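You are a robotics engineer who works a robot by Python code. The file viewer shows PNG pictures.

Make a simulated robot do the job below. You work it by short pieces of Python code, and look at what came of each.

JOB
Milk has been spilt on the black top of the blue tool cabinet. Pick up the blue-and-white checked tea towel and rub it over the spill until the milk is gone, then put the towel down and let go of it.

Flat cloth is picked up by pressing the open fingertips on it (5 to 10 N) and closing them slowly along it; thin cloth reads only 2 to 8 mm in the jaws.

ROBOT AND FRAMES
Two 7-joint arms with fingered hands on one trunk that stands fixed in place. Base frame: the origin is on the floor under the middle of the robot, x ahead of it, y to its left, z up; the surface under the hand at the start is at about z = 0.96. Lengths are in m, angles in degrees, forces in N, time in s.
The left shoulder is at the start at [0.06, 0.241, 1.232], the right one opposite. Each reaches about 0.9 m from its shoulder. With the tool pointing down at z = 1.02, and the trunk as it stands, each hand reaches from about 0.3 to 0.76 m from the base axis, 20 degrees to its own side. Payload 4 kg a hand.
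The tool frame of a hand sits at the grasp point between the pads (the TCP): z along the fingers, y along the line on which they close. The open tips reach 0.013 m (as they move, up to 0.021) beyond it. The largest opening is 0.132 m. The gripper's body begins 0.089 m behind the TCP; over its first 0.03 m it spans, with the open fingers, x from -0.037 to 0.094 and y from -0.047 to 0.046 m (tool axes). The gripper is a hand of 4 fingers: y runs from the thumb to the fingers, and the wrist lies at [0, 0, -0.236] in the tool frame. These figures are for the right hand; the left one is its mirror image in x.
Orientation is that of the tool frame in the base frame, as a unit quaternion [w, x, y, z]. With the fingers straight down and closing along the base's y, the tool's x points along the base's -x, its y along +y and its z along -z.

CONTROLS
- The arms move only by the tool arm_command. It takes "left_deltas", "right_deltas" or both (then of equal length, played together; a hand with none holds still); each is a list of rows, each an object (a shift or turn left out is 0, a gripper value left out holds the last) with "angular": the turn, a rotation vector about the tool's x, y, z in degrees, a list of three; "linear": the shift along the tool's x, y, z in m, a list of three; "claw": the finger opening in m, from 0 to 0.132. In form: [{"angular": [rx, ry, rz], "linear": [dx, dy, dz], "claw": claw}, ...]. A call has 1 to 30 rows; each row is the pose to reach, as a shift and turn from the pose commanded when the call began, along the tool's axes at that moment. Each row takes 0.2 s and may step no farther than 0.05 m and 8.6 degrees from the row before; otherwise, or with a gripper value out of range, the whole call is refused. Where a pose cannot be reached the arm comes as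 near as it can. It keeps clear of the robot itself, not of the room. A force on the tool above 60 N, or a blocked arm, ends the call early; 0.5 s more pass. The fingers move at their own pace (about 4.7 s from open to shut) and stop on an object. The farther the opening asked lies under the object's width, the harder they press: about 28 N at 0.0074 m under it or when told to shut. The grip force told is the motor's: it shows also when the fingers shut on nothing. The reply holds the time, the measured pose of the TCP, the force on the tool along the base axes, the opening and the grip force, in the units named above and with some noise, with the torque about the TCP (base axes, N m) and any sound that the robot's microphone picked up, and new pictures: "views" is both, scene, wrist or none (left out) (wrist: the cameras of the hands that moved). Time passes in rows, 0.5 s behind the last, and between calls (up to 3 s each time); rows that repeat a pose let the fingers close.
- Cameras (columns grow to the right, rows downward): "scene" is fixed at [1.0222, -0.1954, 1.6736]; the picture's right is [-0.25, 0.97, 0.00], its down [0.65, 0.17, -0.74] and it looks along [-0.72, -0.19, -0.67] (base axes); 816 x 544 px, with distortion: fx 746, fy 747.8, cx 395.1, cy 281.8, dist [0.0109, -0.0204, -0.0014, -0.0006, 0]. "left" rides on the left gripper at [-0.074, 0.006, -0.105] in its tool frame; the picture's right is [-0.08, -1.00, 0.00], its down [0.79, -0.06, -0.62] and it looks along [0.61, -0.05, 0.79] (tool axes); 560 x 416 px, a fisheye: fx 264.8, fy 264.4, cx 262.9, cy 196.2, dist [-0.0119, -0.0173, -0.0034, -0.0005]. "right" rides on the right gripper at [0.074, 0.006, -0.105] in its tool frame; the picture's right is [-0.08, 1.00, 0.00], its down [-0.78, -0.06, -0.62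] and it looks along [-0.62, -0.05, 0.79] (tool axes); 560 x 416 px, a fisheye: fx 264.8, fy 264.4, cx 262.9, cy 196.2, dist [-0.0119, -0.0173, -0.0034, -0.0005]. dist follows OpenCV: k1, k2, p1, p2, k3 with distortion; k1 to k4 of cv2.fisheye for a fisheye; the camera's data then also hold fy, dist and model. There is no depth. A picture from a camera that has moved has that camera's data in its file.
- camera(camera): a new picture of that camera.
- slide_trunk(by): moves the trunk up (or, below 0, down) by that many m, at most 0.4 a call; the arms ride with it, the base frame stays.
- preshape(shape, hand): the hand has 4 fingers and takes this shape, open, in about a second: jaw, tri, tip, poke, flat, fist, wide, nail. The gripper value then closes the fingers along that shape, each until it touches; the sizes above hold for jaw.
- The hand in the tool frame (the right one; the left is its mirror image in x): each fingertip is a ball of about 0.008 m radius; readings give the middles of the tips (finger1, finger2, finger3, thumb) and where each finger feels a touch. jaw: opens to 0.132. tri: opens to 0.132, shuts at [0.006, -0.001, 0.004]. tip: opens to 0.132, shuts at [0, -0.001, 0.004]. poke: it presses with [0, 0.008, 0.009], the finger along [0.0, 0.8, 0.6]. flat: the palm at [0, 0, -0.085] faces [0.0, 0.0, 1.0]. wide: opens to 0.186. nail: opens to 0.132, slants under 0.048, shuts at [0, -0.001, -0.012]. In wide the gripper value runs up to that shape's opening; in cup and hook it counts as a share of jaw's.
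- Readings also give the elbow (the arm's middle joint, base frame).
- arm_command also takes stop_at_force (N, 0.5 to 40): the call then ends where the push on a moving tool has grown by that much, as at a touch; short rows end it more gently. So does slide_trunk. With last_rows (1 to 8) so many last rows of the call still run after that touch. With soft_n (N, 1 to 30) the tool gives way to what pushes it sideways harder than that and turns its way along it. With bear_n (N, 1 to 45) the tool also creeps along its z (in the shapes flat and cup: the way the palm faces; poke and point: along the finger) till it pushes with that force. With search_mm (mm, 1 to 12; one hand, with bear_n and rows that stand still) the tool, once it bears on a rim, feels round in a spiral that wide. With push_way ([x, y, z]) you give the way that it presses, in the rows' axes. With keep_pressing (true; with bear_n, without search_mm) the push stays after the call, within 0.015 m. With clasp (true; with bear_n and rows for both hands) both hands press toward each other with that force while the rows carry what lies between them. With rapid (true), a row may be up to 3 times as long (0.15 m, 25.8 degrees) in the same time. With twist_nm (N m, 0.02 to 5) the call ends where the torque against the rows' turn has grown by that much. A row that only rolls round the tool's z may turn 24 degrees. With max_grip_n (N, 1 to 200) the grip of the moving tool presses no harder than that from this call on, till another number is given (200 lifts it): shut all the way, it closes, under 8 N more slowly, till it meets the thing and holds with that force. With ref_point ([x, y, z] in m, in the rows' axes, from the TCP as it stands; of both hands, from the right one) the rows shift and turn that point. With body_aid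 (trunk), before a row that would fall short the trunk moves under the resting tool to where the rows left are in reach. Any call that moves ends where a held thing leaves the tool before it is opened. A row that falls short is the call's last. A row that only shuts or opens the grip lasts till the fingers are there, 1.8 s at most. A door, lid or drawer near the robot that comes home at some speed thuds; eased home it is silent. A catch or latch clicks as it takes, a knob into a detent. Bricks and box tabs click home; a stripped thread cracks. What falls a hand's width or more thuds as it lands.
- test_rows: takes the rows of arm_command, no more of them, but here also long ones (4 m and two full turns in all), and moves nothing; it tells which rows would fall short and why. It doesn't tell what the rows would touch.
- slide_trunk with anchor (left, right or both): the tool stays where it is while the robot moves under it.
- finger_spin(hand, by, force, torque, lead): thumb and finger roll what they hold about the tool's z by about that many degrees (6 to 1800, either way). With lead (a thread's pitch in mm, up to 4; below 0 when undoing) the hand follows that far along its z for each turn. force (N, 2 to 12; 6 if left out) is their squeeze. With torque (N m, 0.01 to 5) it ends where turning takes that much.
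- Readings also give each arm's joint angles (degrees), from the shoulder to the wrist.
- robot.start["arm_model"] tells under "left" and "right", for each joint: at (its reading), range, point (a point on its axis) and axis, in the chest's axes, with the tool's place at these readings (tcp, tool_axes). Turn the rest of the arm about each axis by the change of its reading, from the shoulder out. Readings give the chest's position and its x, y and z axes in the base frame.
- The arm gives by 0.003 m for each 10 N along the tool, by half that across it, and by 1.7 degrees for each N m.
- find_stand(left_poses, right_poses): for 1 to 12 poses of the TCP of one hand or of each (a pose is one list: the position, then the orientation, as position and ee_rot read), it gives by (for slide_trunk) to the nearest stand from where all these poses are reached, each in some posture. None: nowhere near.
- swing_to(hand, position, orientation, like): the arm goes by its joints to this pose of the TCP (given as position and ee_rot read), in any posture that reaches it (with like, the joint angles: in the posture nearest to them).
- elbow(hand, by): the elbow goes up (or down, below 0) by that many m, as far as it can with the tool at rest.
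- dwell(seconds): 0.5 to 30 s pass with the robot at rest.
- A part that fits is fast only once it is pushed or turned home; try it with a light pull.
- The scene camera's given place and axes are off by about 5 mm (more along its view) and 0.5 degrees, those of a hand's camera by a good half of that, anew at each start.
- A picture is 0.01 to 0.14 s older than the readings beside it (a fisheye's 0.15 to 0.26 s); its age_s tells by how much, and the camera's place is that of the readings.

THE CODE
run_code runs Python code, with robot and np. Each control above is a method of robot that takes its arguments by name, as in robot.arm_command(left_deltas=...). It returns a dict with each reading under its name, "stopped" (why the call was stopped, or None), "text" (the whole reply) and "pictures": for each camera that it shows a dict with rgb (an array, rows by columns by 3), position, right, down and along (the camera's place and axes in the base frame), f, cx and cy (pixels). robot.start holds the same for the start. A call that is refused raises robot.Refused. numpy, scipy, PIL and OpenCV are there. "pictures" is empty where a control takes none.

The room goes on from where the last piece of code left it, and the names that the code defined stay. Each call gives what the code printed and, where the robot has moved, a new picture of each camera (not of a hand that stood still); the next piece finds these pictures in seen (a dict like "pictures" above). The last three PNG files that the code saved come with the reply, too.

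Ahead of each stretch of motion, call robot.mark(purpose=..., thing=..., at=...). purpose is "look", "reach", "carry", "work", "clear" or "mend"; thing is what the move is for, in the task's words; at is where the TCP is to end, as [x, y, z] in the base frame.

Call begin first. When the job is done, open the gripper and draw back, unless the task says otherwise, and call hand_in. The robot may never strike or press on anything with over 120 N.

Request:
begin()

```text
The code runs in /workdir/runs/start0.
time_s: 0.0
left_position: [0.459, -0.0258, 1.1771]
left_ee_rot: [0.0, 0.0, 1.0, -0.001]
left_ft_force: [0.0, 0.1, -0.5]
left_ft_torque: [-0.01, 0.02, 0.01]
left_opening: 0.1319
left_grip_force: 0.0
left_shape: jaw
left_fingertips: [[-0.0226, 0.0746, 0.0045], [-0.0009, 0.0745, 0.005], [0.0227, 0.0746, 0.005], [-0.0001, -0.0763, 0.0035]]
left_joint angles: [157.6, -11.8, 33.8, 88.9, -4.8, -64.4, 127.4]
left_elbow: [0.2204, 0.1538, 1.5227]
right_position: [0.3939, -0.4115, 1.1802]
right_ee_rot: [-0.001, 0.0, 1.0, 0.0]
right_ft_force: [-0.4, 0.6, -0.1]
right_ft_torque: [-0.03, 0.01, 0.04]
right_opening: 0.132
right_grip_force: 0.0
right_shape: jaw
right_fingertips: [[0.023, 0.0743, 0.0054], [0.0002, 0.0748, 0.0048], [-0.0229, 0.0742, 0.0045], [0.0001, -0.0756, 0.0047]]
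right_joint angles: [155.3, -17.0, -49.6, 112.3, -145.9, 65.8, 30.7]
right_elbow: [0.2274, -0.1614, 1.5222]
trunk travel left (down, up): [-0.244, 0.107]
chest position: [0.0398, 0.0005, 1.2333]
chest axes: [[0.9993, 0.0, -0.0366], [0.0, 1.0, 0.0], [0.0366, 0.0, 0.9993]]
at 0 s; pictures: scene, right, left
```

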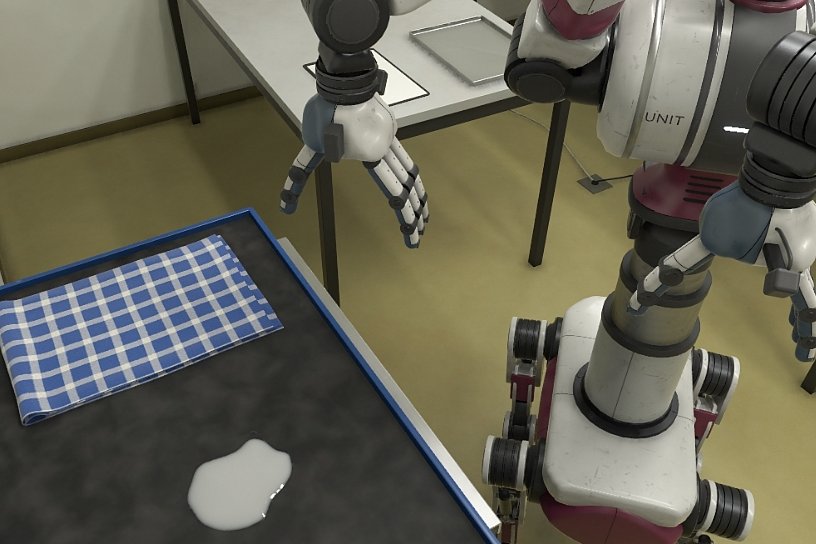

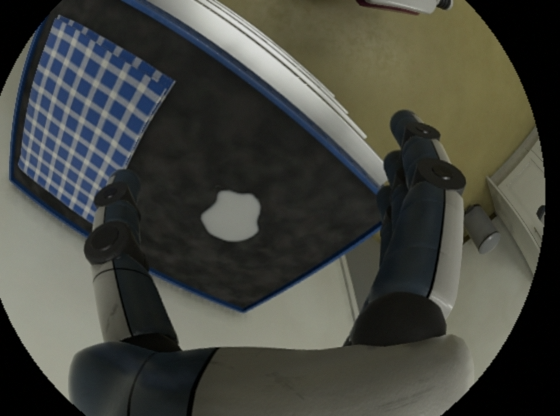

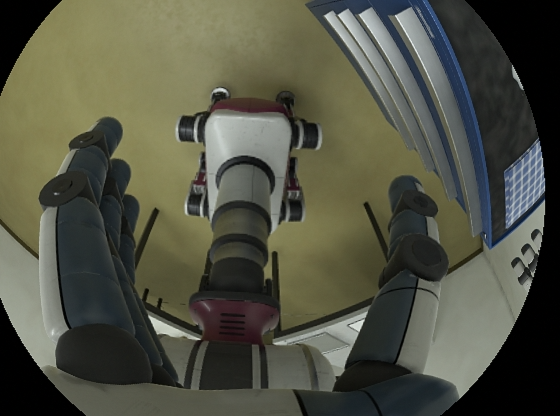

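```python
import cv2, numpy as np
from PIL import Image
S=robot.start
print(S.keys())
for k,p in S['pictures'].items():
    print(k,{a:b for a,b in p.items() if a!='rgb'})
    Image.fromarray(p['rgb']).resize((p['rgb'].shape[1]*2,p['rgb'].shape[0]*2),Image.LANCZOS).save(f'{k}0.png')
print(S['arm_model'])
```

```text
dict_keys(['stopped', 'text', 'time_s', 'left_position', 'left_ee_rot', 'left_ft_force', 'left_ft_torque', 'left_opening', 'left_grip_force', 'left_shape', 'left_fingertips', 'left_joint angles', 'left_elbow', 'right_position', 'right_ee_rot', 'right_ft_force', 'right_ft_torque', 'right_opening', 'right_grip_force', 'right_shape', 'right_fingertips', 'right_joint angles', 'right_elbow', 'trunk travel left (down, up)', 'chest position', 'chest axes', 'pictures', 'arm_model'])
scene {'position': array([ 1.0222, -0.1954,  1.6736]), 'right': array([-0.2497,  0.9683,  0.    ]), 'down': array([ 0.6486,  0.1672, -0.7425]), 'along': array([-0.719 , -0.1854, -0.6698]), 'f': 746.0, 'cx': 395.1, 'cy': 281.8, 'fy': 747.8, 'dist': array([ 0.0109, -0.0204, -0.0014, -0.0006,  0.    ]), 'model': 'radial', 'age_s': 0.081}
right {'position': array([ 0.3219, -0.4059,  1.2836]), 'right': array([ 0.0776,  0.997 , -0.0011]), 'down': array([ 0.7851, -0.0604,  0.6163]), 'along': array([ 0.6144, -0.0488, -0.7875]), 'f': 264.8, 'cx': 262.9, 'cy': 196.2, 'fy': 264.4, 'dist': array([-0.0119, -0.0173, -0.0034, -0.0005]), 'model': 'fisheye', 'age_s': 0.155}
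left {'position': array([ 0.5337, -0.019 ,  1.2827]), 'right': array([ 0.078 , -0.997 ,  0.0025]), 'down': array([-0.7845, -0.0598,  0.6172]), 'along': array([-0.6151, -0.0501, -0.7868]), 'f': 264.8, 'cx': 262.9, 'cy': 196.2, 'fy': 264.4, 'dist': array([-0.0119, -0.0173, -0.0034, -0.0005]), 'model': 'fisheye', 'age_s': 0.206}
{'left': {'at': [157.55, -11.84, 33.77, 88.91, -4.83, -64.38, 127.41], 'range': [[-66.0, 170.0], [-23.0, 147.0], [-147.0, 147.0], [2.0, 144.0], [-164.0, 164.0], [-115.0, 115.0], [-172.0, 172.0]], 'point': [[0.02, 0.1702, 0.0], [0.02, 0.2412, 0.0], [0.0585, 0.22, 0.0931], [0.1703, 0.1542, 0.2976], [0.2554, 0.0927, 0.2842], [0.4131, -0.0253, 0.1969], [0.4151, -0.0253, 0.1419]], 'axis': [[0.0, -1.0, 0.0], [-0.9242, 0.0, 0.3818], [-0.3737, 0.2052, -0.9046], [0.5789, 0.8136, -0.0546], [-0.7317, 0.5479, 0.4055], [-0.6071, -0.7943, -0.0223], [-0.0369, 0.0001, 0.9993]], 'slides': [False, False, False, False, False, False, False], 'tcp': [0.4218, -0.0253, -0.0393], 'tool_axes': [[-0.9993, 0.0, -0.0369], [0.0, 1.0, -0.0001], [0.0369, -0.0001, -0.9993]]}, 'right': {'at': [155.34, -17.0, -49.62, 112.29, -145.92, 65.8, 30.68], 'range': [[-66.0, 170.0], [-23.0, 147.0], [-147.0, 147.0], [2.0, 144.0], [-164.0, 164.0], [-115.0, 115.0], [-172.0, 172.0]], 'point': [[0.02, -0.1702, 0.0], [0.02, -0.2412, 0.0], [0.0611, -0.2111, 0.0895], [0.1777, -0.163, 0.2962], [0.2454, -0.2428, 0.2801], [0.3486, -0.4119, 0.1955], [0.3506, -0.4119, 0.1406]], 'axis': [[0.0, -1.0, 0.0], [0.9088, 0.0, -0.4173], [0.399, 0.2924, 0.8691], [0.6133, 0.6195, -0.49], [0.4793, -0.785, -0.3925], [0.8598, 0.5098, 0.0303], [0.0356, -0.0006, -0.9994]], 'slides': [False, False, False, False, False, False, False], 'tcp': [0.3571, -0.412, -0.0407], 'tool_axes': [[-0.9994, 0.0004, -0.0356], [0.0005, 1.0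, -0.0006], [0.0356, -0.0006, -0.9994]]}}
at 0 s; pictures: scene0.png, right0.png, left0.png
```

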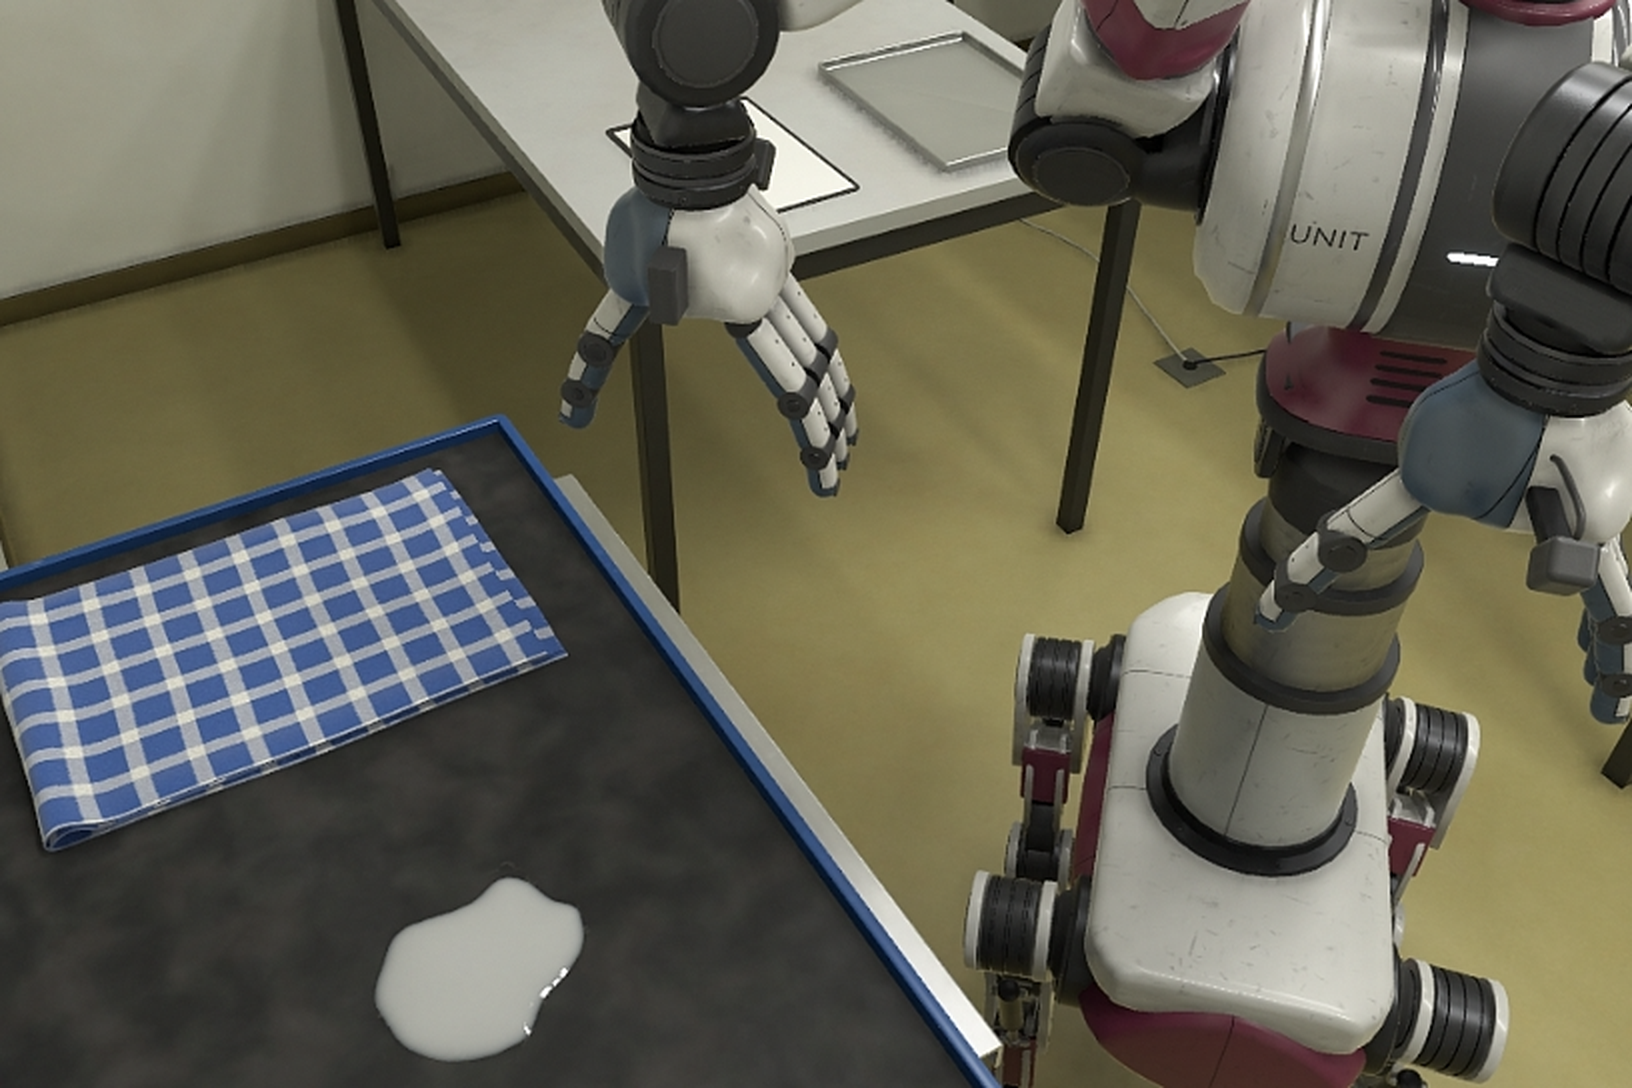

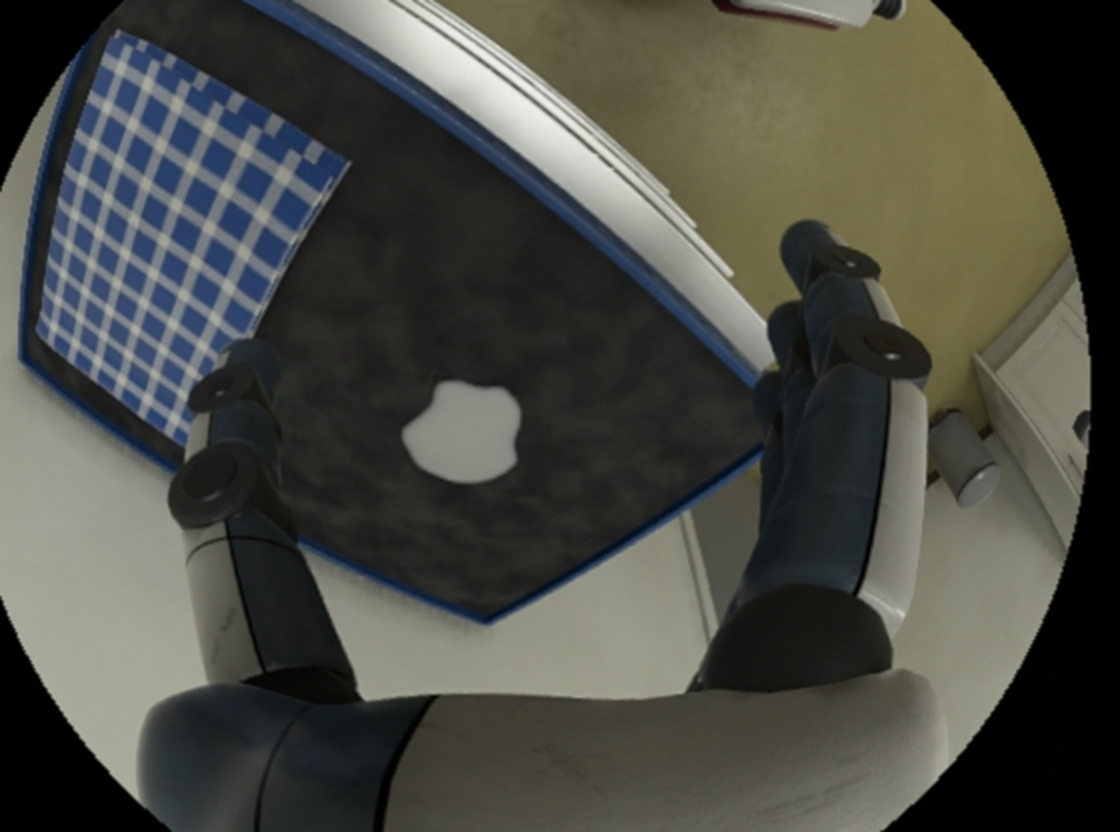

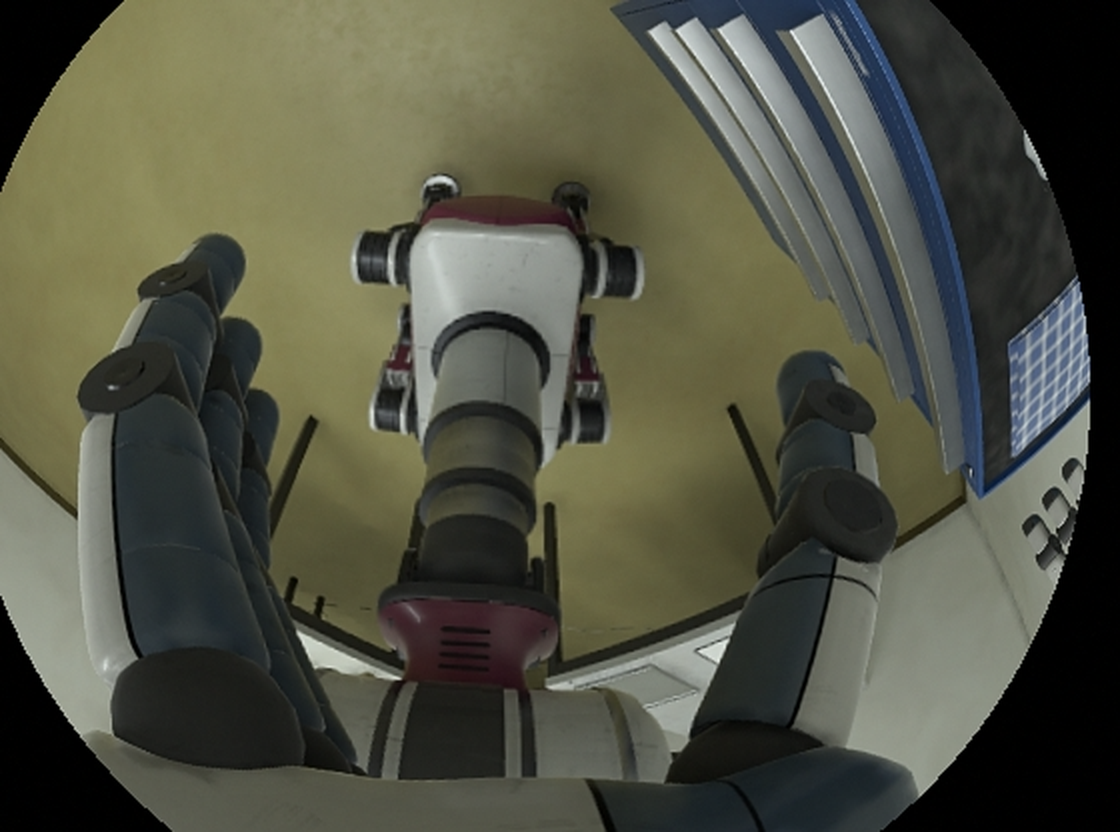

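```python
def ray(p,uv):
    K=np.array([[p['f'],0,p['cx']],[0,p.get('fy',p['f']),p['cy']],[0,0,1]])
    pt=np.array([[uv]],float)
    if p['model']=='fisheye':
        n=cv2.fisheye.undistortPoints(pt,K,np.array(p['dist']))[0,0]
    else:
        n=cv2.undistortPoints(pt,K,np.array(p['dist']))[0,0]
    d=p['right']*n[0]+p['down']*n[1]+p['along']
    return np.array(p['position']),d/np.linalg.norm(d)
def onz(p,uv,z):
    o,d=ray(p,uv); return o+d*(z-o[2])/d[2]
def tri(obs):
    A=np.zeros((3,3));b=np.zeros(3);rs=[ray(p,uv) for p,uv in obs]
    for o,d in rs:
        M=np.eye(3)-np.outer(d,d);A+=M;b+=M@o
    x=np.linalg.solve(A,b)
    return x,[float(np.linalg.norm(np.cross(x-o,d))) for o,d in rs]
def proj(p,X):
    X=np.atleast_2d(X)-p['position']
    c=np.stack([X@p['right'],X@p['down'],X@p['along']],1)
    K=np.array([[p['f'],0,p['cx']],[0,p.get('fy',p['f']),p['cy']],[0,0,1]])
    if p['model']=='fisheye':
        r=np.hypot(c[:,0],c[:,1]);th=np.arctan2(r,c[:,2]);k=p['dist']
        td=th*(1+k[0]*th**2+k[1]*th**4+k[2]*th**6+k[3]*th**8)
        return np.stack([K[0,0]*td*c[:,0]/r+K[0,2],K[1,1]*td*c[:,1]/r+K[1,2]],1)
    return cv2.projectPoints(c.reshape(-1,1,3),np.zeros(3),np.zeros(3),K,np.array(p['dist']))[0][:,0]
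np.set_printoptions(precision=4,suppress=True)
P=S['pictures'];sc,ri,le=P['scene'],P['right'],P['left']
def h(u,v): return ((u+.5)/2-.5,(v+.5)/2-.5)
print('towel A',tri([(sc,h(567,655)),(ri,h(351,162)),(le,h(1009,343))]))
print('towel B',tri([(sc,h(438,469)),(ri,h(118,30)),(le,h(1014,458))]))
print('corner',tri([(sc,h(500,417)),(le,h(982,496))]))
for z in (0.955,0.96,0.965):
    print(z)
    for n,uv in dict(A=(567,655),B=(438,469),C=(48,852),m1=(510,878),m2=(583,925),m3=(460,1060),m4=(376,995)).items():
        print(' sc',n,onz(sc,h(*uv),z))
    for n,uv in dict(A=(351,162),B=(118,30),D=(37,332),m1=(445,380),m2=(515,395),m3=(480,483),m4=(402,437),c1=(22,362),c2=(487,624),c3=(765,450)).items():
        print(' ri',n,onz(ri,h(*uv),z))
def ortho(p,z,x0=0.25,x1=1.0,y0=-1.05,y1=-0.1,res=0.001):
    xs=np.arange(x1,x0,-res);ys=np.arange(y1,y0,-res)
    X,Y=np.meshgrid(xs,ys,indexing='ij')
    uv=proj(p,np.stack([X.ravel(),Y.ravel(),np.full(X.size,z)],1)).reshape(X.shape+(2,)).astype(np.float32)
    im=cv2.remap(p['rgb'],uv[...,0],uv[...,1],cv2.INTER_LINEAR)
    for x in np.arange(np.ceil(x0*10)/10,x1,0.1):
        r=int(round((x1-x)/res));cv2.line(im,(0,r),(im.shape[1],r),(255,80,80),1);cv2.putText(im,f'x{x:.1f}',(2,r-2),0,0.45,(255,255,0),1)
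    for y in np.arange(np.ceil(y0*10)/10,y1,0.1):
        c=int(round((y1-y)/res));cv2.line(im,(c,0),(c,im.shape[0]),(255,80,80),1);cv2.putText(im,f'y{y:.1f}',(c+2,12),0,0.45,(255,255,0),1)
    return im
Image.fromarray(ortho(sc,0.96)).save('o1.png');Image.fromarray(ortho(ri,0.96)).save('o2.png')
```

```text
towel A (array([ 0.3861, -0.5174,  0.9684]), [0.005489958125435503, 0.006036829980701654, 0.007180751148086493])
towel B (array([ 0.2365, -0.6723,  0.9807]), [0.004293409414826375, 0.005952060425444426, 0.0055019504252987825])
corner (array([ 0.1796, -0.6432,  0.9892]), [0.0005560856856455038, 0.0005560856856454029])
0.955
 sc A [ 0.3768 -0.5174  0.955 ]
 sc B [ 0.213  -0.6854  0.955 ]
 sc C [ 0.6067 -0.7562  0.955 ]
 sc m1 [ 0.5558 -0.4847  0.955 ]
 sc m2 [ 0.5755 -0.4322  0.955 ]
 sc m3 [ 0.6703 -0.4655  0.955 ]
 sc m4 [ 0.6459 -0.5256  0.955 ]
 ri A [ 0.3826 -0.5234  0.955 ]
 ri B [ 0.2226 -0.695   0.955 ]
 ri D [ 0.4566 -0.9373  0.955 ]
 ri m1 [ 0.5607 -0.4885  0.955 ]
 ri m2 [ 0.5797 -0.4353  0.955 ]
 ri m3 [ 0.6804 -0.4771  0.955 ]
 ri m4 [ 0.6183 -0.537   0.955 ]
 ri c1 [ 0.4877 -1.0075  0.955 ]
 ri c2 [ 0.9667 -0.5093  0.955 ]
 ri c3 [ 0.6634 -0.2083  0.955 ]
0.96
 sc A [ 0.3813 -0.5152  0.96  ]
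 sc B [ 0.2187 -0.682   0.96  ]
 sc C [ 0.6096 -0.7523  0.96  ]
 sc m1 [ 0.559  -0.4827  0.96  ]
 sc m2 [ 0.5787 -0.4305  0.96  ]
 sc m3 [ 0.6727 -0.4637  0.96  ]
 sc m4 [ 0.6485 -0.5233  0.96  ]
 ri A [ 0.3817 -0.5216  0.96  ]
 ri B [ 0.2241 -0.6906  0.96  ]
 ri D [ 0.4545 -0.9292  0.96  ]
 ri m1 [ 0.557  -0.4872  0.96  ]
 ri m2 [ 0.5758 -0.4349  0.96  ]
 ri m3 [ 0.675 -0.476  0.96 ]
 ri m4 [ 0.6138 -0.535   0.96  ]
 ri c1 [ 0.4852 -0.9983  0.96  ]
 ri c2 [ 0.9569 -0.5077  0.96  ]
 ri c3 [ 0.6582 -0.2113  0.96  ]
0.965
 sc A [ 0.3858 -0.5129  0.965 ]
 sc B [ 0.2243 -0.6786  0.965 ]
 sc C [ 0.6125 -0.7484  0.965 ]
 sc m1 [ 0.5623 -0.4806  0.965 ]
 sc m2 [ 0.5818 -0.4289  0.965 ]
 sc m3 [ 0.6752 -0.4618  0.965 ]
 sc m4 [ 0.6511 -0.521   0.965 ]
 ri A [ 0.3808 -0.5198  0.965 ]
 ri B [ 0.2256 -0.6862  0.965 ]
 ri D [ 0.4525 -0.9211  0.965 ]
 ri m1 [ 0.5534 -0.486   0.965 ]
 ri m2 [ 0.5718 -0.4344  0.965 ]
 ri m3 [ 0.6695 -0.4749  0.965 ]
 ri m4 [ 0.6093 -0.533   0.965 ]
 ri c1 [ 0.4827 -0.9892  0.965 ]
 ri c2 [ 0.9471 -0.5062  0.965 ]
 ri c3 [ 0.653  -0.2143  0.965 ]
at 0 s; pictures: o1.png, o2.png
```

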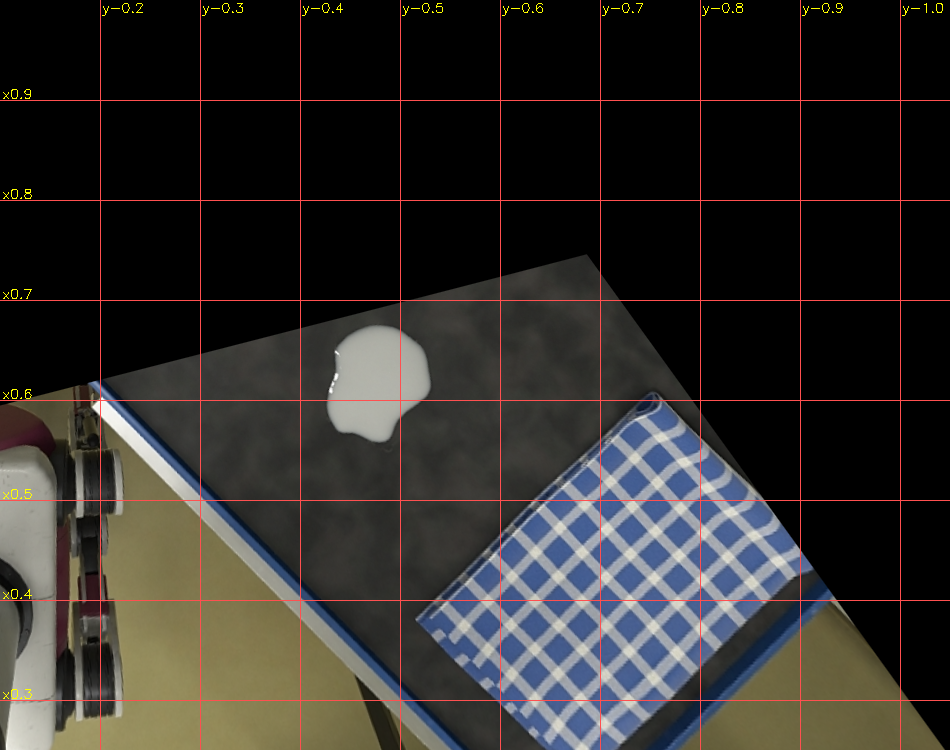

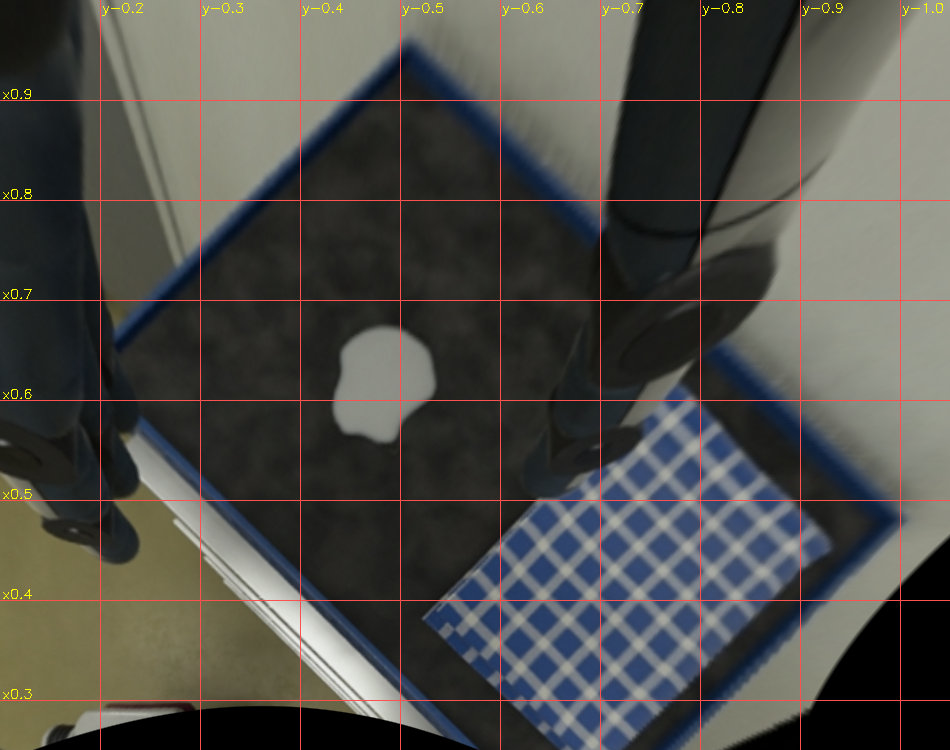

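```python
from scipy.spatial.transform import Rotation as Rot
ims=[robot.camera(camera='scene')['pictures']['scene']['rgb'].astype(float) for _ in range(6)]
ref=np.mean(ims,0).astype(np.uint8); sc_ref=dict(sc,rgb=ref)
Image.fromarray(ref[200:450,0:330]).resize((1320,1000),Image.BICUBIC).save('z.png')
def R_of(q): return Rot.from_quat([q[1],q[2],q[3],q[0]])
def q_of(R):
    q=R.as_quat(); return [float(q[3]),float(q[0]),float(q[1]),float(q[2])]
R0=R_of([0,0,1,0])
def Rd(yaw,tilt=0,tdir=0):
    # yaw about base z; fingers lean by tilt toward heading tdir
    a=np.radians(tdir);ax=np.array([np.sin(a),-np.cos(a),0])
    return Rot.from_rotvec(ax*np.radians(tilt))*Rot.from_euler('z',yaw,degrees=True)*R0
cmd_p=np.array(S['right_position']);cmd_R=R_of(S['right_ee_rot'])
def row(p,R,claw=None):
    d=dict(linear=[float(x) for x in cmd_R.inv().apply(np.array(p)-cmd_p)],angular=[float(x) for x in (cmd_R.inv()*R).as_rotvec(degrees=True)])
    if claw is not None:d['claw']=float(claw)
    return d
print(Rd(0,15,0).apply([0,0,1]))
for yaw in (-45,-20):
  for tilt in (0,15):
    for p in ([0.417,-0.72,0.975],[0.417,-0.72,1.2],[0.617,-0.48,1.2],[0.617,-0.48,0.975],[0.69,-0.5,0.975]):
        r=robot.test_rows(right_deltas=[row(p,Rd(yaw,tilt,-30))])
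        print(yaw,tilt,p,r['text'][:300])
print(robot.find_stand(right_poses=[list(p)+q_of(Rd(-45)) for p in ([0.417,-0.72,0.975],[0.417,-0.72,1.2],[0.617,-0.48,1.2],[0.617,-0.48,0.975],[0.69,-0.5,0.975])])['text'])
```

```text
[ 0.2588  0.     -0.9659]
-45 0 [0.417, -0.72, 0.975] every row is in reach
right fingertips at the last pose, as now bent (base frame): [[0.454, -0.652, 0.969], [0.47, -0.668, 0.969], [0.487, -0.685, 0.969], [0.365, -0.774, 0.97]]
-45 0 [0.417, -0.72, 1.2] every row is in reach
right fingertips at the last pose, as now bent (base frame): [[0.454, -0.652, 1.194], [0.47, -0.668, 1.194], [0.486, -0.684, 1.194], [0.365, -0.774, 1.195]]
-45 0 [0.617, -0.48, 1.2] every row is in reach
right fingertips at the last pose, as now bent (base frame): [[0.654, -0.412, 1.194], [0.67, -0.428, 1.194], [0.687, -0.445, 1.194], [0.565, -0.534, 1.195]]
-45 0 [0.617, -0.48, 0.975] every row is in reach
right fingertips at the last pose, as now bent (base frame): [[0.654, -0.412, 0.969], [0.67, -0.428, 0.969], [0.687, -0.445, 0.969], [0.565, -0.534, 0.97]]
-45 0 [0.69, -0.5, 0.975] right hand would fall short: row 1 (row 1: the arm is stretched; short by 0.024 m and 3.0 degrees; the last pose is in reach with the trunk moved by -0.2 m; with body_aid the robot looks for a place from which the rows are in reach)
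right fingertips at the last pose, as now bent (base frame): [[0.72
-45 15 [0.417, -0.72, 0.975] every row is in reach
right fingertips at the last pose, as now bent (base frame): [[0.455, -0.653, 0.968], [0.471, -0.669, 0.974], [0.487, -0.685, 0.98], [0.366, -0.775, 0.965]]
-45 15 [0.417, -0.72, 1.2] every row is in reach
right fingertips at the last pose, as now bent (base frame): [[0.455, -0.653, 1.193], [0.471, -0.669, 1.199], [0.486, -0.684, 1.205], [0.366, -0.774, 1.19]]
-45 15 [0.617, -0.48, 1.2] every row is in reach
right fingertips at the last pose, as now bent (base frame): [[0.655, -0.413, 1.193], [0.671, -0.429, 1.199], [0.686, -0.445, 1.205], [0.566, -0.534, 1.19]]
-45 15 [0.617, -0.48, 0.975] every row is in reach
right fingertips at the last pose, as now bent (base frame): [[0.655, -0.413, 0.968], [0.671, -0.429, 0.974], [0.687, -0.445, 0.98], [0.567, -0.535, 0.965]]
-45 15 [0.69, -0.5, 0.975] every row is in reach
right fingertips at the last pose, as now bent (base frame): [[0.728, -0.433, 0.969], [0.744, -0.449, 0.974], [0.76, -0.465, 0.98], [0.64, -0.555, 0.965]]
-20 0 [0.417, -0.72, 0.975] every row is in reach
right fingertips at the last pose, as now bent (base frame): [[0.422, -0.643, 0.969], [0.443, -0.651, 0.969], [0.465, -0.659, 0.969], [0.392, -0.791, 0.97]]
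-20 0 [0.417, -0.72, 1.2] every row is in reach
right fingertips at the last pose, as now bent (base frame): [[0.422, -0.643, 1.194], [0.443, -0.651, 1.194], [0.465, -0.659, 1.194], [0.392, -0.791, 1.195]]
-20 0 [0.617, -0.48, 1.2] every row is in reach
right fingertips at the last pose, as now bent (base frame): [[0.622, -0.403, 1.194], [0.643, -0.411, 1.194], [0.665, -0.419, 1.194], [0.592, -0.551, 1.195]]
-20 0 [0.617, -0.48, 0.975] every row is in reach
right fingertips at the last pose, as now bent (base frame): [[0.622, -0.403, 0.969], [0.643, -0.411, 0.969], [0.665, -0.419, 0.969], [0.592, -0.551, 0.97]]
-20 0 [0.69, -0.5, 0.975] right hand would fall short: row 1 (row 1: the arm is stretched; short by 0.024 m and 1.0 degrees; the last pose is in reach with the trunk moved by -0.2 m; with body_aid the robot looks for a place from which the rows are in reach)
right fingertips at the last pose, as now bent (base frame): [[0.69
-20 15 [0.417, -0.72, 0.975] every row is in reach
right fingertips at the last pose, as now bent (base frame): [[0.424, -0.645, 0.96], [0.445, -0.652, 0.966], [0.466, -0.659, 0.972], [0.393, -0.791, 0.974]]
-20 15 [0.417, -0.72, 1.2] every row is in reach
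right fingertips at the last pose, as now bent (base frame): [[0.424, -0.644, 1.185], [0.445, -0.652, 1.191], [0.466, -0.659, 1.197], [0.393, -0.791, 1.199]]
-20 15 [0.617, -0.48, 1.2] every row is in reach
right fingertips at the last pose, as now bent (base frame): [[0.624, -0.404, 1.185], [0.645, -0.412, 1.191], [0.666, -0.419, 1.197], [0.593, -0.551, 1.199]]
-20 15 [0.617, -0.48, 0.975] every row is in reach
right fingertips at the last pose, as now bent (base frame): [[0.624, -0.405, 0.96], [0.645, -0.412, 0.966], [0.666, -0.42, 0.972], [0.593, -0.552, 0.974]]
-20 15 [0.69, -0.5, 0.975] every row is in reach
right fingertips at the last pose, as now bent (base frame): [[0.697, -0.425, 0.96], [0.718, -0.432, 0.966], [0.739, -0.44, 0.972], [0.666, -0.572, 0.974]]
by: None
at 0 s; pictures: scene, z.png
```

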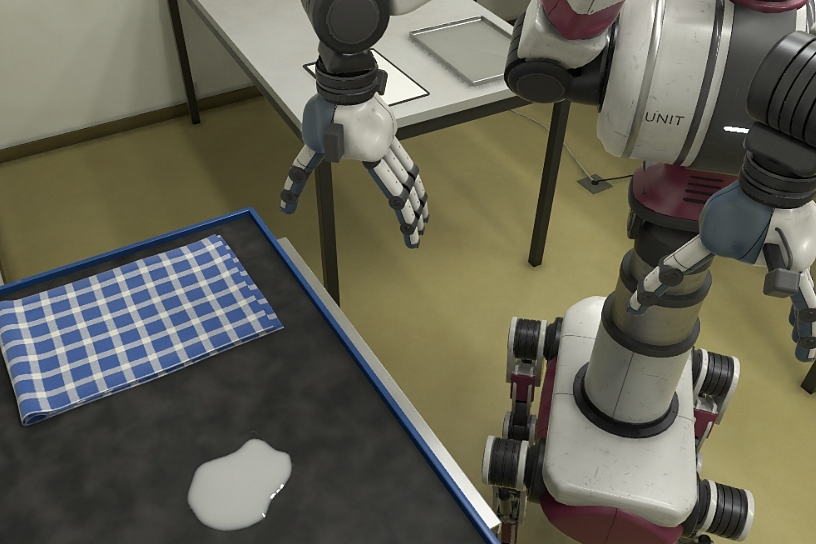

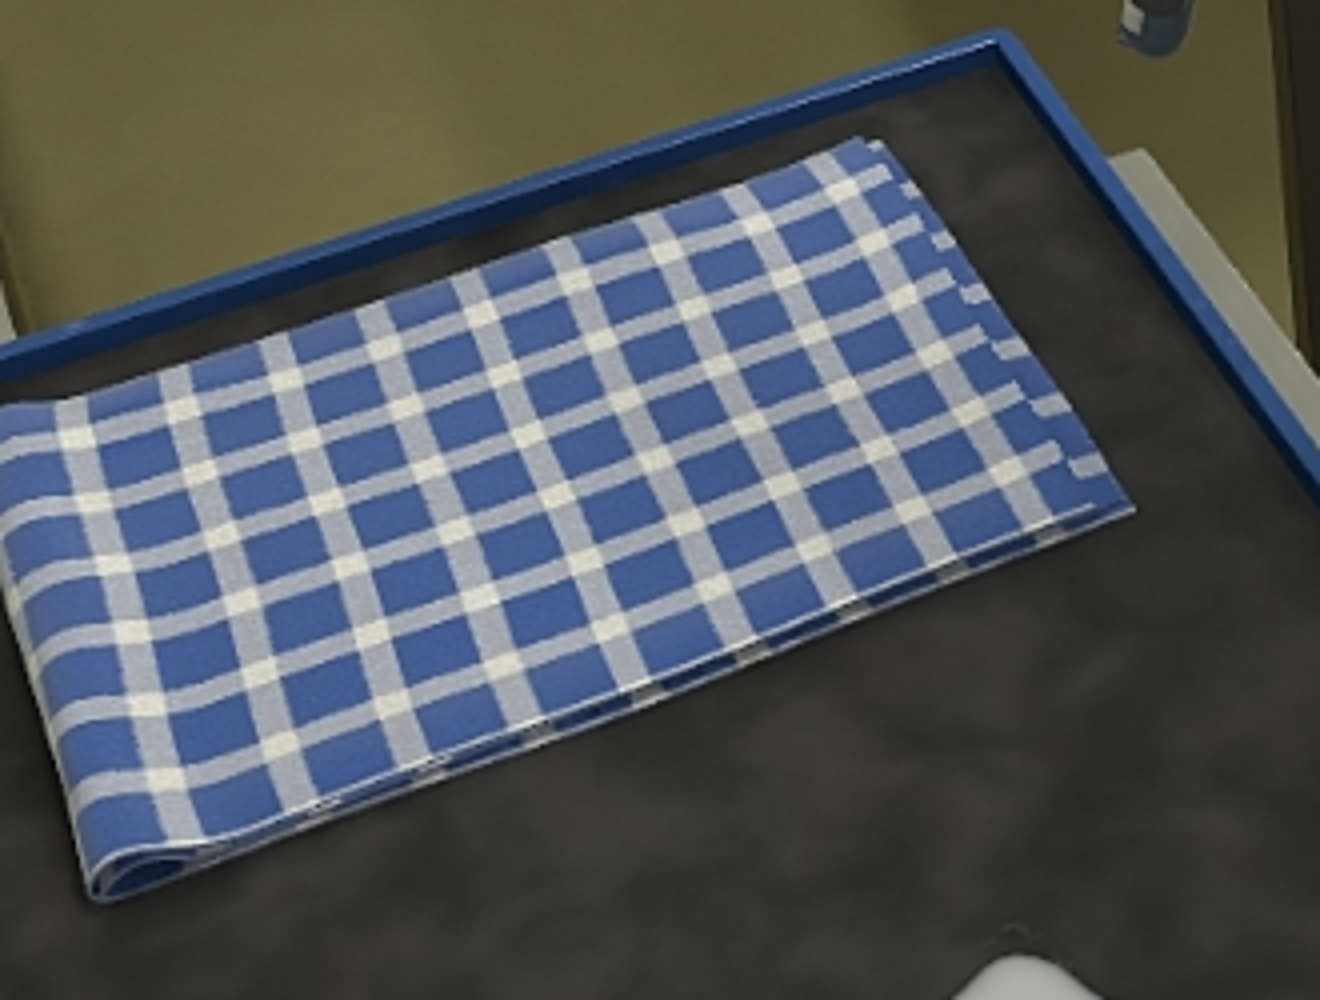

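```python
from scipy.spatial.transform import Slerp
def show(r):
    for k in ('stopped','time_s','right_position','right_ee_rot','right_ft_force','right_ft_torque','right_opening','right_grip_force','right_joint angles','right_elbow'): print(k,r.get(k))
def bez(pts,n,R1=None,ease=True):
    pts=[np.array(p,float) for p in pts]
    def B(t):
        q=pts
        while len(q)>1:q=[a*(1-t)+b*t for a,b in zip(q,q[1:])]
        return q[0]
    ts=np.linspace(0,1,400);c=np.array([B(t) for t in ts]);s=np.r_[0,np.cumsum(np.linalg.norm(np.diff(c,axis=0),axis=1))]
    sl=Slerp([0,1],Rot.concatenate([cmd_R,R1 if R1 is not None else cmd_R]))
    out=[]
    for i in range(1,n+1):
        t=i/n; e=0.4*t+0.6*(3*t*t-2*t**3) if ease else t
        out.append((B(np.interp(e*s[-1],s,ts)),sl(min(e,1))))
    return out
def go(poses,claws=None,**kw):
    global cmd_p,cmd_R
    rows=[row(p,R,None if claws is None else claws[i]) for i,(p,R) in enumerate(poses)]
    r=robot.arm_command(right_deltas=rows,**kw)
    if r['stopped'] or 'bear_n' in kw:
        cmd_p=np.array(r['right_position']);cmd_R=poses[-1][1] if not r['stopped'] else R_of(r['right_ee_rot'])
    else: cmd_p,cmd_R=np.array(poses[-1][0]),poses[-1][1]
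    return r
Rg=Rd(44); G=np.array([0.416,-0.716,0.992])
path=bez([cmd_p,[0.412,-0.70,1.17],G+[0,0,0.09],G],13,Rg)
t=robot.test_rows(right_deltas=[row(*a) for a in path]);print(t['text'])
if 'every row' in t['text']:
    robot.mark(purpose='reach',thing='blue-and-white checked tea towel',at=[0.416,-0.716,0.978])
    r=go(path);show(r)
    r=go([(G,Rg)]*7,bear_n=8);print(r['text'])
```

```text
every row is in reach
right fingertips at the last pose, as now bent (base frame): [[0.349, -0.679, 0.986], [0.366, -0.663, 0.986], [0.382, -0.647, 0.986], [0.469, -0.771, 0.987]]
stopped None
time_s 3.0
right_position [0.4181, -0.7169, 0.9916]
right_ee_rot [-0.001, -0.374, 0.927, 0.002]
right_ft_force [-0.2, -0.1, -0.2]
right_ft_torque [-0.02, 0.04, 0.0]
right_opening 0.132
right_grip_force 0.0
right_joint angles [118.9, 30.6, -56.1, 62.5, -137.4, 64.6, -28.1]
right_elbow [0.3201, -0.438, 1.347]
time_s: 4.8
left_position: [0.459, -0.0236, 1.1774]
left_ee_rot: [0.001, 0.0, 1.0, -0.001]
left_ft_force: [-0.1, -0.1, 0.2]
left_mean force: [0.13, -0.06, -0.15]
left_ft_torque: [0.02, 0.0, -0.01]
left_opening: 0.1319
left_grip_force: 0.2
left_shape: jaw
left_fingertips: [[-0.0226, 0.0746, 0.0045], [-0.0009, 0.0745, 0.005], [0.0227, 0.0746, 0.005], [-0.0001, -0.0763, 0.0035]]
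left_joint angles: [157.5, -11.9, 33.7, 88.9, -4.8, -64.3, 127.4]
left_elbow: [0.2204, 0.1538, 1.5227]
right_position: [0.4174, -0.7164, 0.9758]
right_ee_rot: [-0.002, -0.372, 0.928, 0.0]
right_ft_force: [-0.2, -1.6, 6.6]
right_mean force: [0.1, -0.3, 1.05]
right_ft_torque: [0.08, 0.1, -0.01]
right_opening: 0.132
right_grip_force: 0.0
right_shape: jaw
right_fingertips: [[0.023, 0.0743, 0.0054], [0.0002, 0.0748, 0.0048], [-0.0229, 0.0742, 0.0045], [-0.0001, -0.0762, 0.0045]]
right_joint angles: [117.0, 31.2, -54.9, 62.3, -136.5, 63.3, -28.4]
right_elbow: [0.3215, -0.4406, 1.3331]
right joints allow a turn about the tool's z of: [210.0, -150.0]
trunk travel left (down, up): [-0.244, 0.107]
chest position: [0.0392, 0.0015, 1.2341]
chest axes: [[0.9994, 0.0, -0.0356], [0.0, 1.0, -0.0006], [0.0356, 0.0006, 0.9994]]
at 5 s; pictures: scene, right
```

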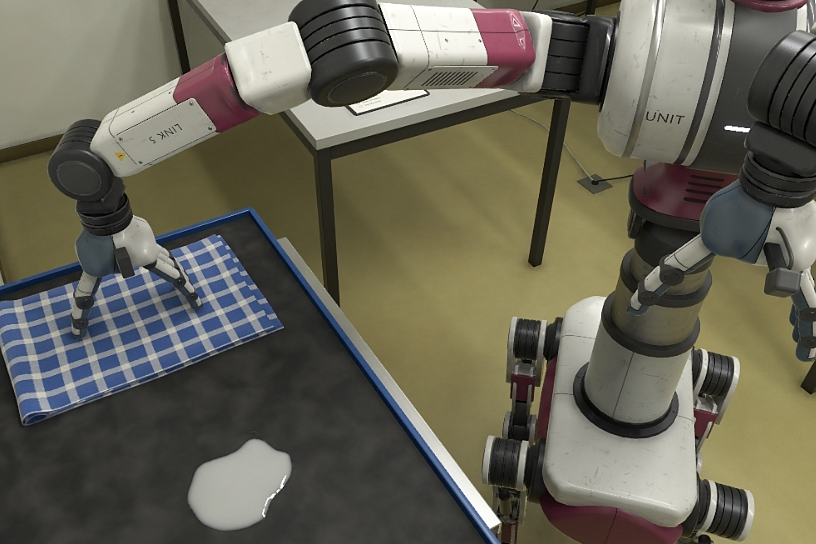

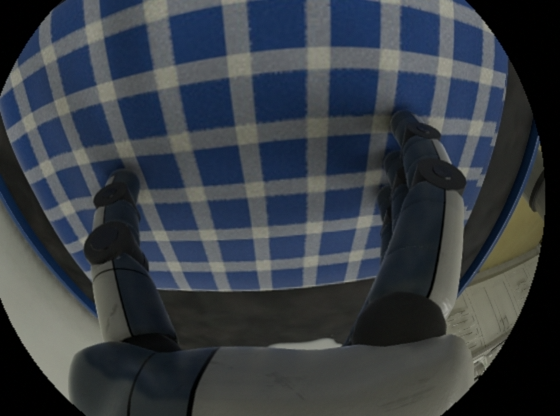

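```python
n=26
claws=[max(0,0.132*(1-(i+1)/24)) for i in range(n)]
r=go([(cmd_p,cmd_R)]*n,claws,bear_n=8);print(r['text'][r['text'].find('right_position'):]);print(r['stopped'],r['time_s'])
```

```text
right_position: [0.4175, -0.7143, 0.9745]
right_ee_rot: [0.0, -0.375, 0.927, 0.0]
right_ft_force: [-1.7, 1.6, 8.4]
right_mean force: [-0.32, 0.14, 7.24]
right_ft_torque: [0.13, 0.07, 0.0]
right_opening: 0.0144
right_grip_force: 27.9
right_shape: jaw
right_fingertips: [[0.0225, 0.0105, 0.0031], [0.0, 0.0122, 0.0033], [-0.0232, 0.0115, 0.0033], [0.0007, -0.0093, 0.0006]]
right_joint angles: [116.9, 31.0, -55.0, 62.5, -136.1, 63.1, -28.8]
right_elbow: [0.3204, -0.4406, 1.3355]
right joints allow a turn about the tool's z of: [210.0, -150.0]
trunk travel left (down, up): [-0.244, 0.107]
chest position: [0.0393, 0.0017, 1.234]
chest axes: [[0.9994, 0.0, -0.0357], [0.0, 1.0, -0.0008], [0.0357, 0.0008, 0.9994]]
None 15.3
at 15 s; pictures: scene, right
```

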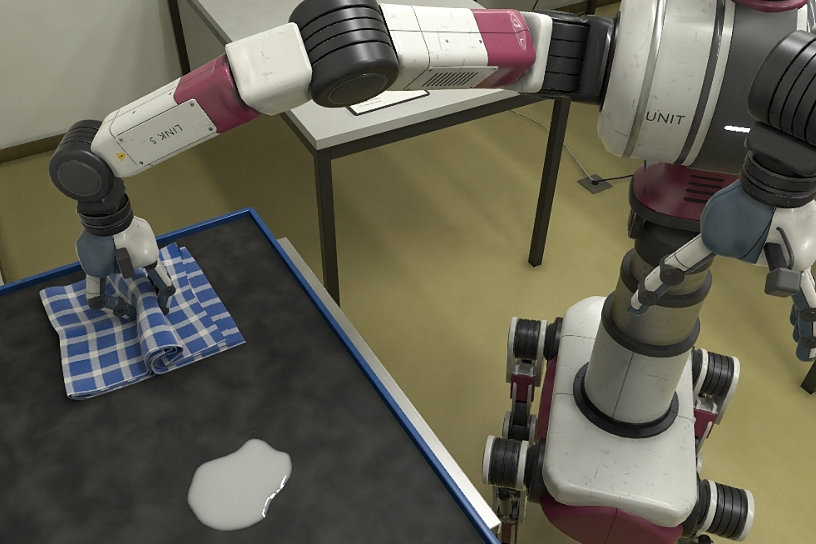

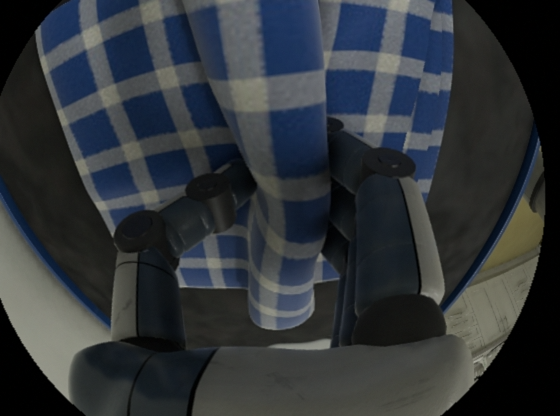

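```python
cmd_R=Rg
E=np.array([0.50,-0.60,1.115])
robot.mark(purpose='carry',thing='blue-and-white checked tea towel',at=E.tolist())
path=bez([cmd_p,cmd_p+[0,0,0.10],[0.43,-0.70,1.115],E],11,Rg)
r=go(path);show(r)
```

```text
stopped None
time_s 17.9
right_position [0.4992, -0.6017, 1.1127]
right_ee_rot [-0.002, -0.374, 0.927, -0.001]
right_ft_force [-0.1, 0.2, -0.8]
right_ft_torque [0.0, 0.01, -0.01]
right_opening 0.0125
right_grip_force 28.2
right_joint angles [126.7, 10.9, -60.5, 68.2, -136.9, 75.1, -17.1]
right_elbow [0.341, -0.3317, 1.4081]
at 18 s; pictures: scene, right
```

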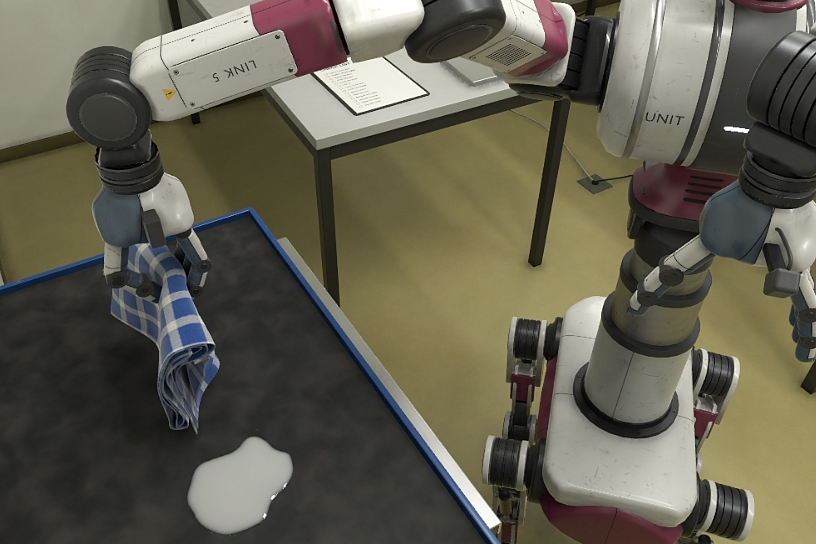

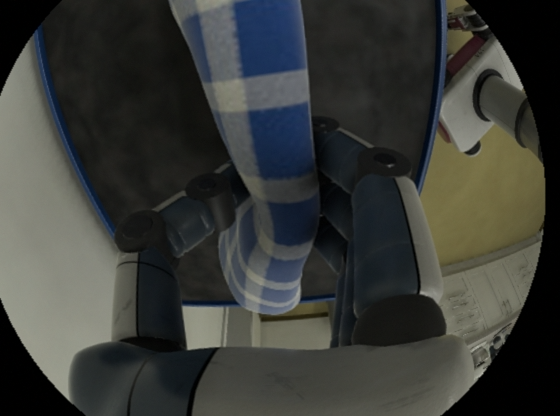

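```python
U=np.array([np.cos(np.radians(44)),np.sin(np.radians(44)),0]);V=np.array([U[1],-U[0],0]);Z=np.array([0,0,1.])
o,d=ray(seen['scene'],(185,430));print('low corner',o+d*((cmd_p-o)@V)/(d@V))
def milk(p,box=(120,400,360,544)):
    im=p['rgb'].astype(int);m=((im.min(2)>110)&(np.ptp(im,axis=2)<25)).astype(np.uint8)
    k=np.zeros_like(m);k[box[1]:box[3],box[0]:box[2]]=1
    cs,_=cv2.findContours(m*k,cv2.RETR_EXTERNAL,cv2.CHAIN_APPROX_NONE);c=max(cs,key=cv2.contourArea)[:,0]
    return np.array([onz(p,tuple(x),0.959) for x in c])
mk=milk(seen['scene']);uu=mk@U;vv=mk@V;print(uu.min(),uu.max(),vv.min(),vv.max())
C=U*(uu.min()+uu.max())/2+V*(vv.min()+vv.max())/2+np.array([0,-0.002,0]);print(C)
def W(u,v,z): return C+U*u+V*v+Z*z
Rw=Rd(44,15,-46)
L=W(0,-0.04,0.992)
path=bez([cmd_p,W(-0.08,-0.10,1.13),W(0,-0.19,1.13),W(0,-0.125,1.04),L],17,Rw)
for p,_ in path: print(np.round([(p-C)@U,(p-C)@V,p[2]],3))
t=robot.test_rows(right_deltas=[row(*a) for a in path]+[row(W(0.055,0.075,0.975),Rw)]);print(t['text'])
if 'every row' in t['text']:
    robot.mark(purpose='carry',thing='blue-and-white checked tea towel',at=L.tolist())
    r=go(path);show(r)
```

```text
low corner [ 0.3545 -0.7405  0.6251]
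0.06108132107271476 0.16760117089054144 0.7103416016374896 0.8279018133862808
[ 0.6165 -0.4758  0.    ]
[-0.163  0.     1.116]
[-0.154 -0.011  1.117]
[-0.143 -0.024  1.119]
[-0.129 -0.04   1.12 ]
[-0.114 -0.057  1.121]
[-0.097 -0.075  1.121]
[-0.079 -0.094  1.119]
[-0.06  -0.112  1.115]
[-0.039 -0.126  1.105]
[-0.02  -0.13   1.086]
[-0.009 -0.122  1.065]
[-0.004 -0.107  1.045]
[-0.001 -0.091  1.029]
[-0.    -0.075  1.016]
[-0.    -0.061  1.005]
[-0.    -0.049  0.997]
[ 0.    -0.04   0.992]
every row is in reach
right fingertips at the last pose, as now bent (base frame): [[0.687, -0.503, 0.967], [0.701, -0.485, 0.965], [0.718, -0.47, 0.967], [0.715, -0.5, 0.974]]
stopped None
time_s 23.7
right_position [0.5898, -0.4492, 0.9889]
right_ee_rot [0.048, -0.372, 0.919, -0.121]
right_ft_force [-0.1, -0.9, 0.7]
right_ft_torque [-0.01, 0.04, 0.02]
right_opening 0.0121
right_grip_force 28.6
right_joint angles [123.6, -8.3, -39.7, 88.9, -129.0, 38.4, -7.4]
right_elbow [0.3649, -0.2107, 1.3913]
at 24 s; pictures: scene, right
```

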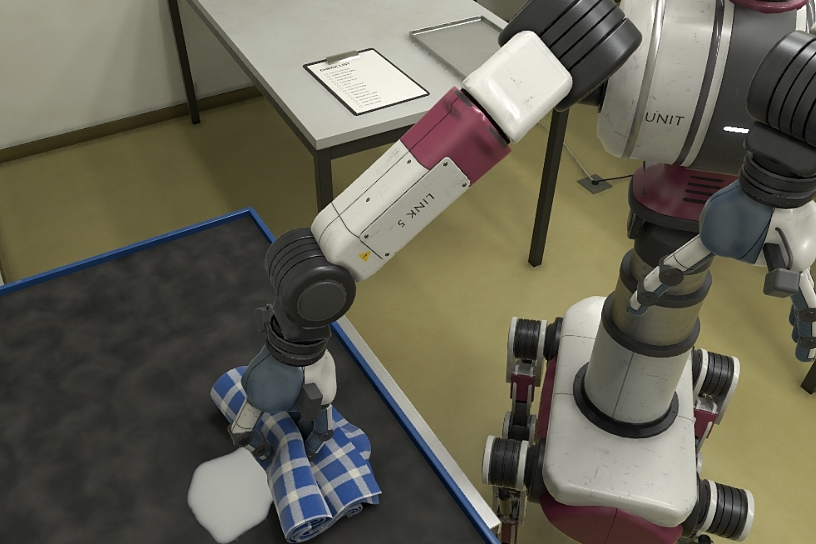

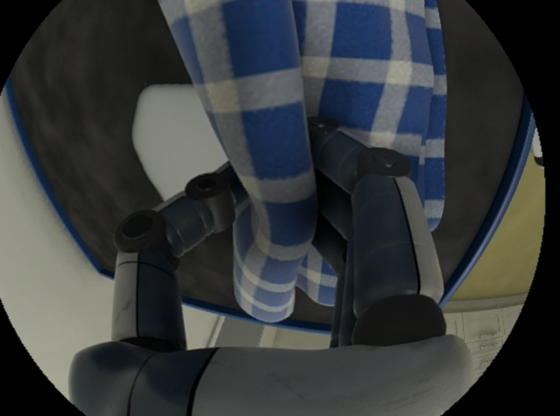

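```python
for uv in [(222,543),(188,495),(205,462),(245,448),(265,520)]:
    x=onz(seen['scene'],uv,0.959)-C;print(uv,round(x@U,3),round(x@V,3))
def wipe(uvs,N=6):
    z=cmd_p[2]
    return go([(W(u,v,z),Rw) for u,v in uvs],bear_n=N,push_way=[float(x) for x in cmd_R.inv().apply([0,0,-1])])
uvs=[(0,-0.04)]*2+[(0.005+0.05*np.sin(2*np.pi*(i+1)/11.2),-0.04+0.115*(i+1)/28) for i in range(28)]
robot.mark(purpose='work',thing='spilt milk',at=W(*uvs[-1],0.978).tolist())
r=wipe(uvs);show(r)
```

```text
(222, 543) 0.058 0.042
(188, 495) -0.013 0.055
(205, 462) -0.045 0.025
(245, 448) -0.04 -0.021
(265, 520) 0.056 -0.006
stopped None
time_s 30.2
right_position [0.6736, -0.5268, 0.9808]
right_ee_rot [0.051, -0.371, 0.92, -0.12]
right_ft_force [1.2, 2.8, 6.0]
right_ft_torque [0.07, 0.0, -0.03]
right_opening 0.0119
right_grip_force 28.4
right_joint angles [106.7, 4.5, -50.4, 51.6, -129.1, 55.0, 2.5]
right_elbow [0.3946, -0.2892, 1.2995]
at 30 s; pictures: scene, right
```

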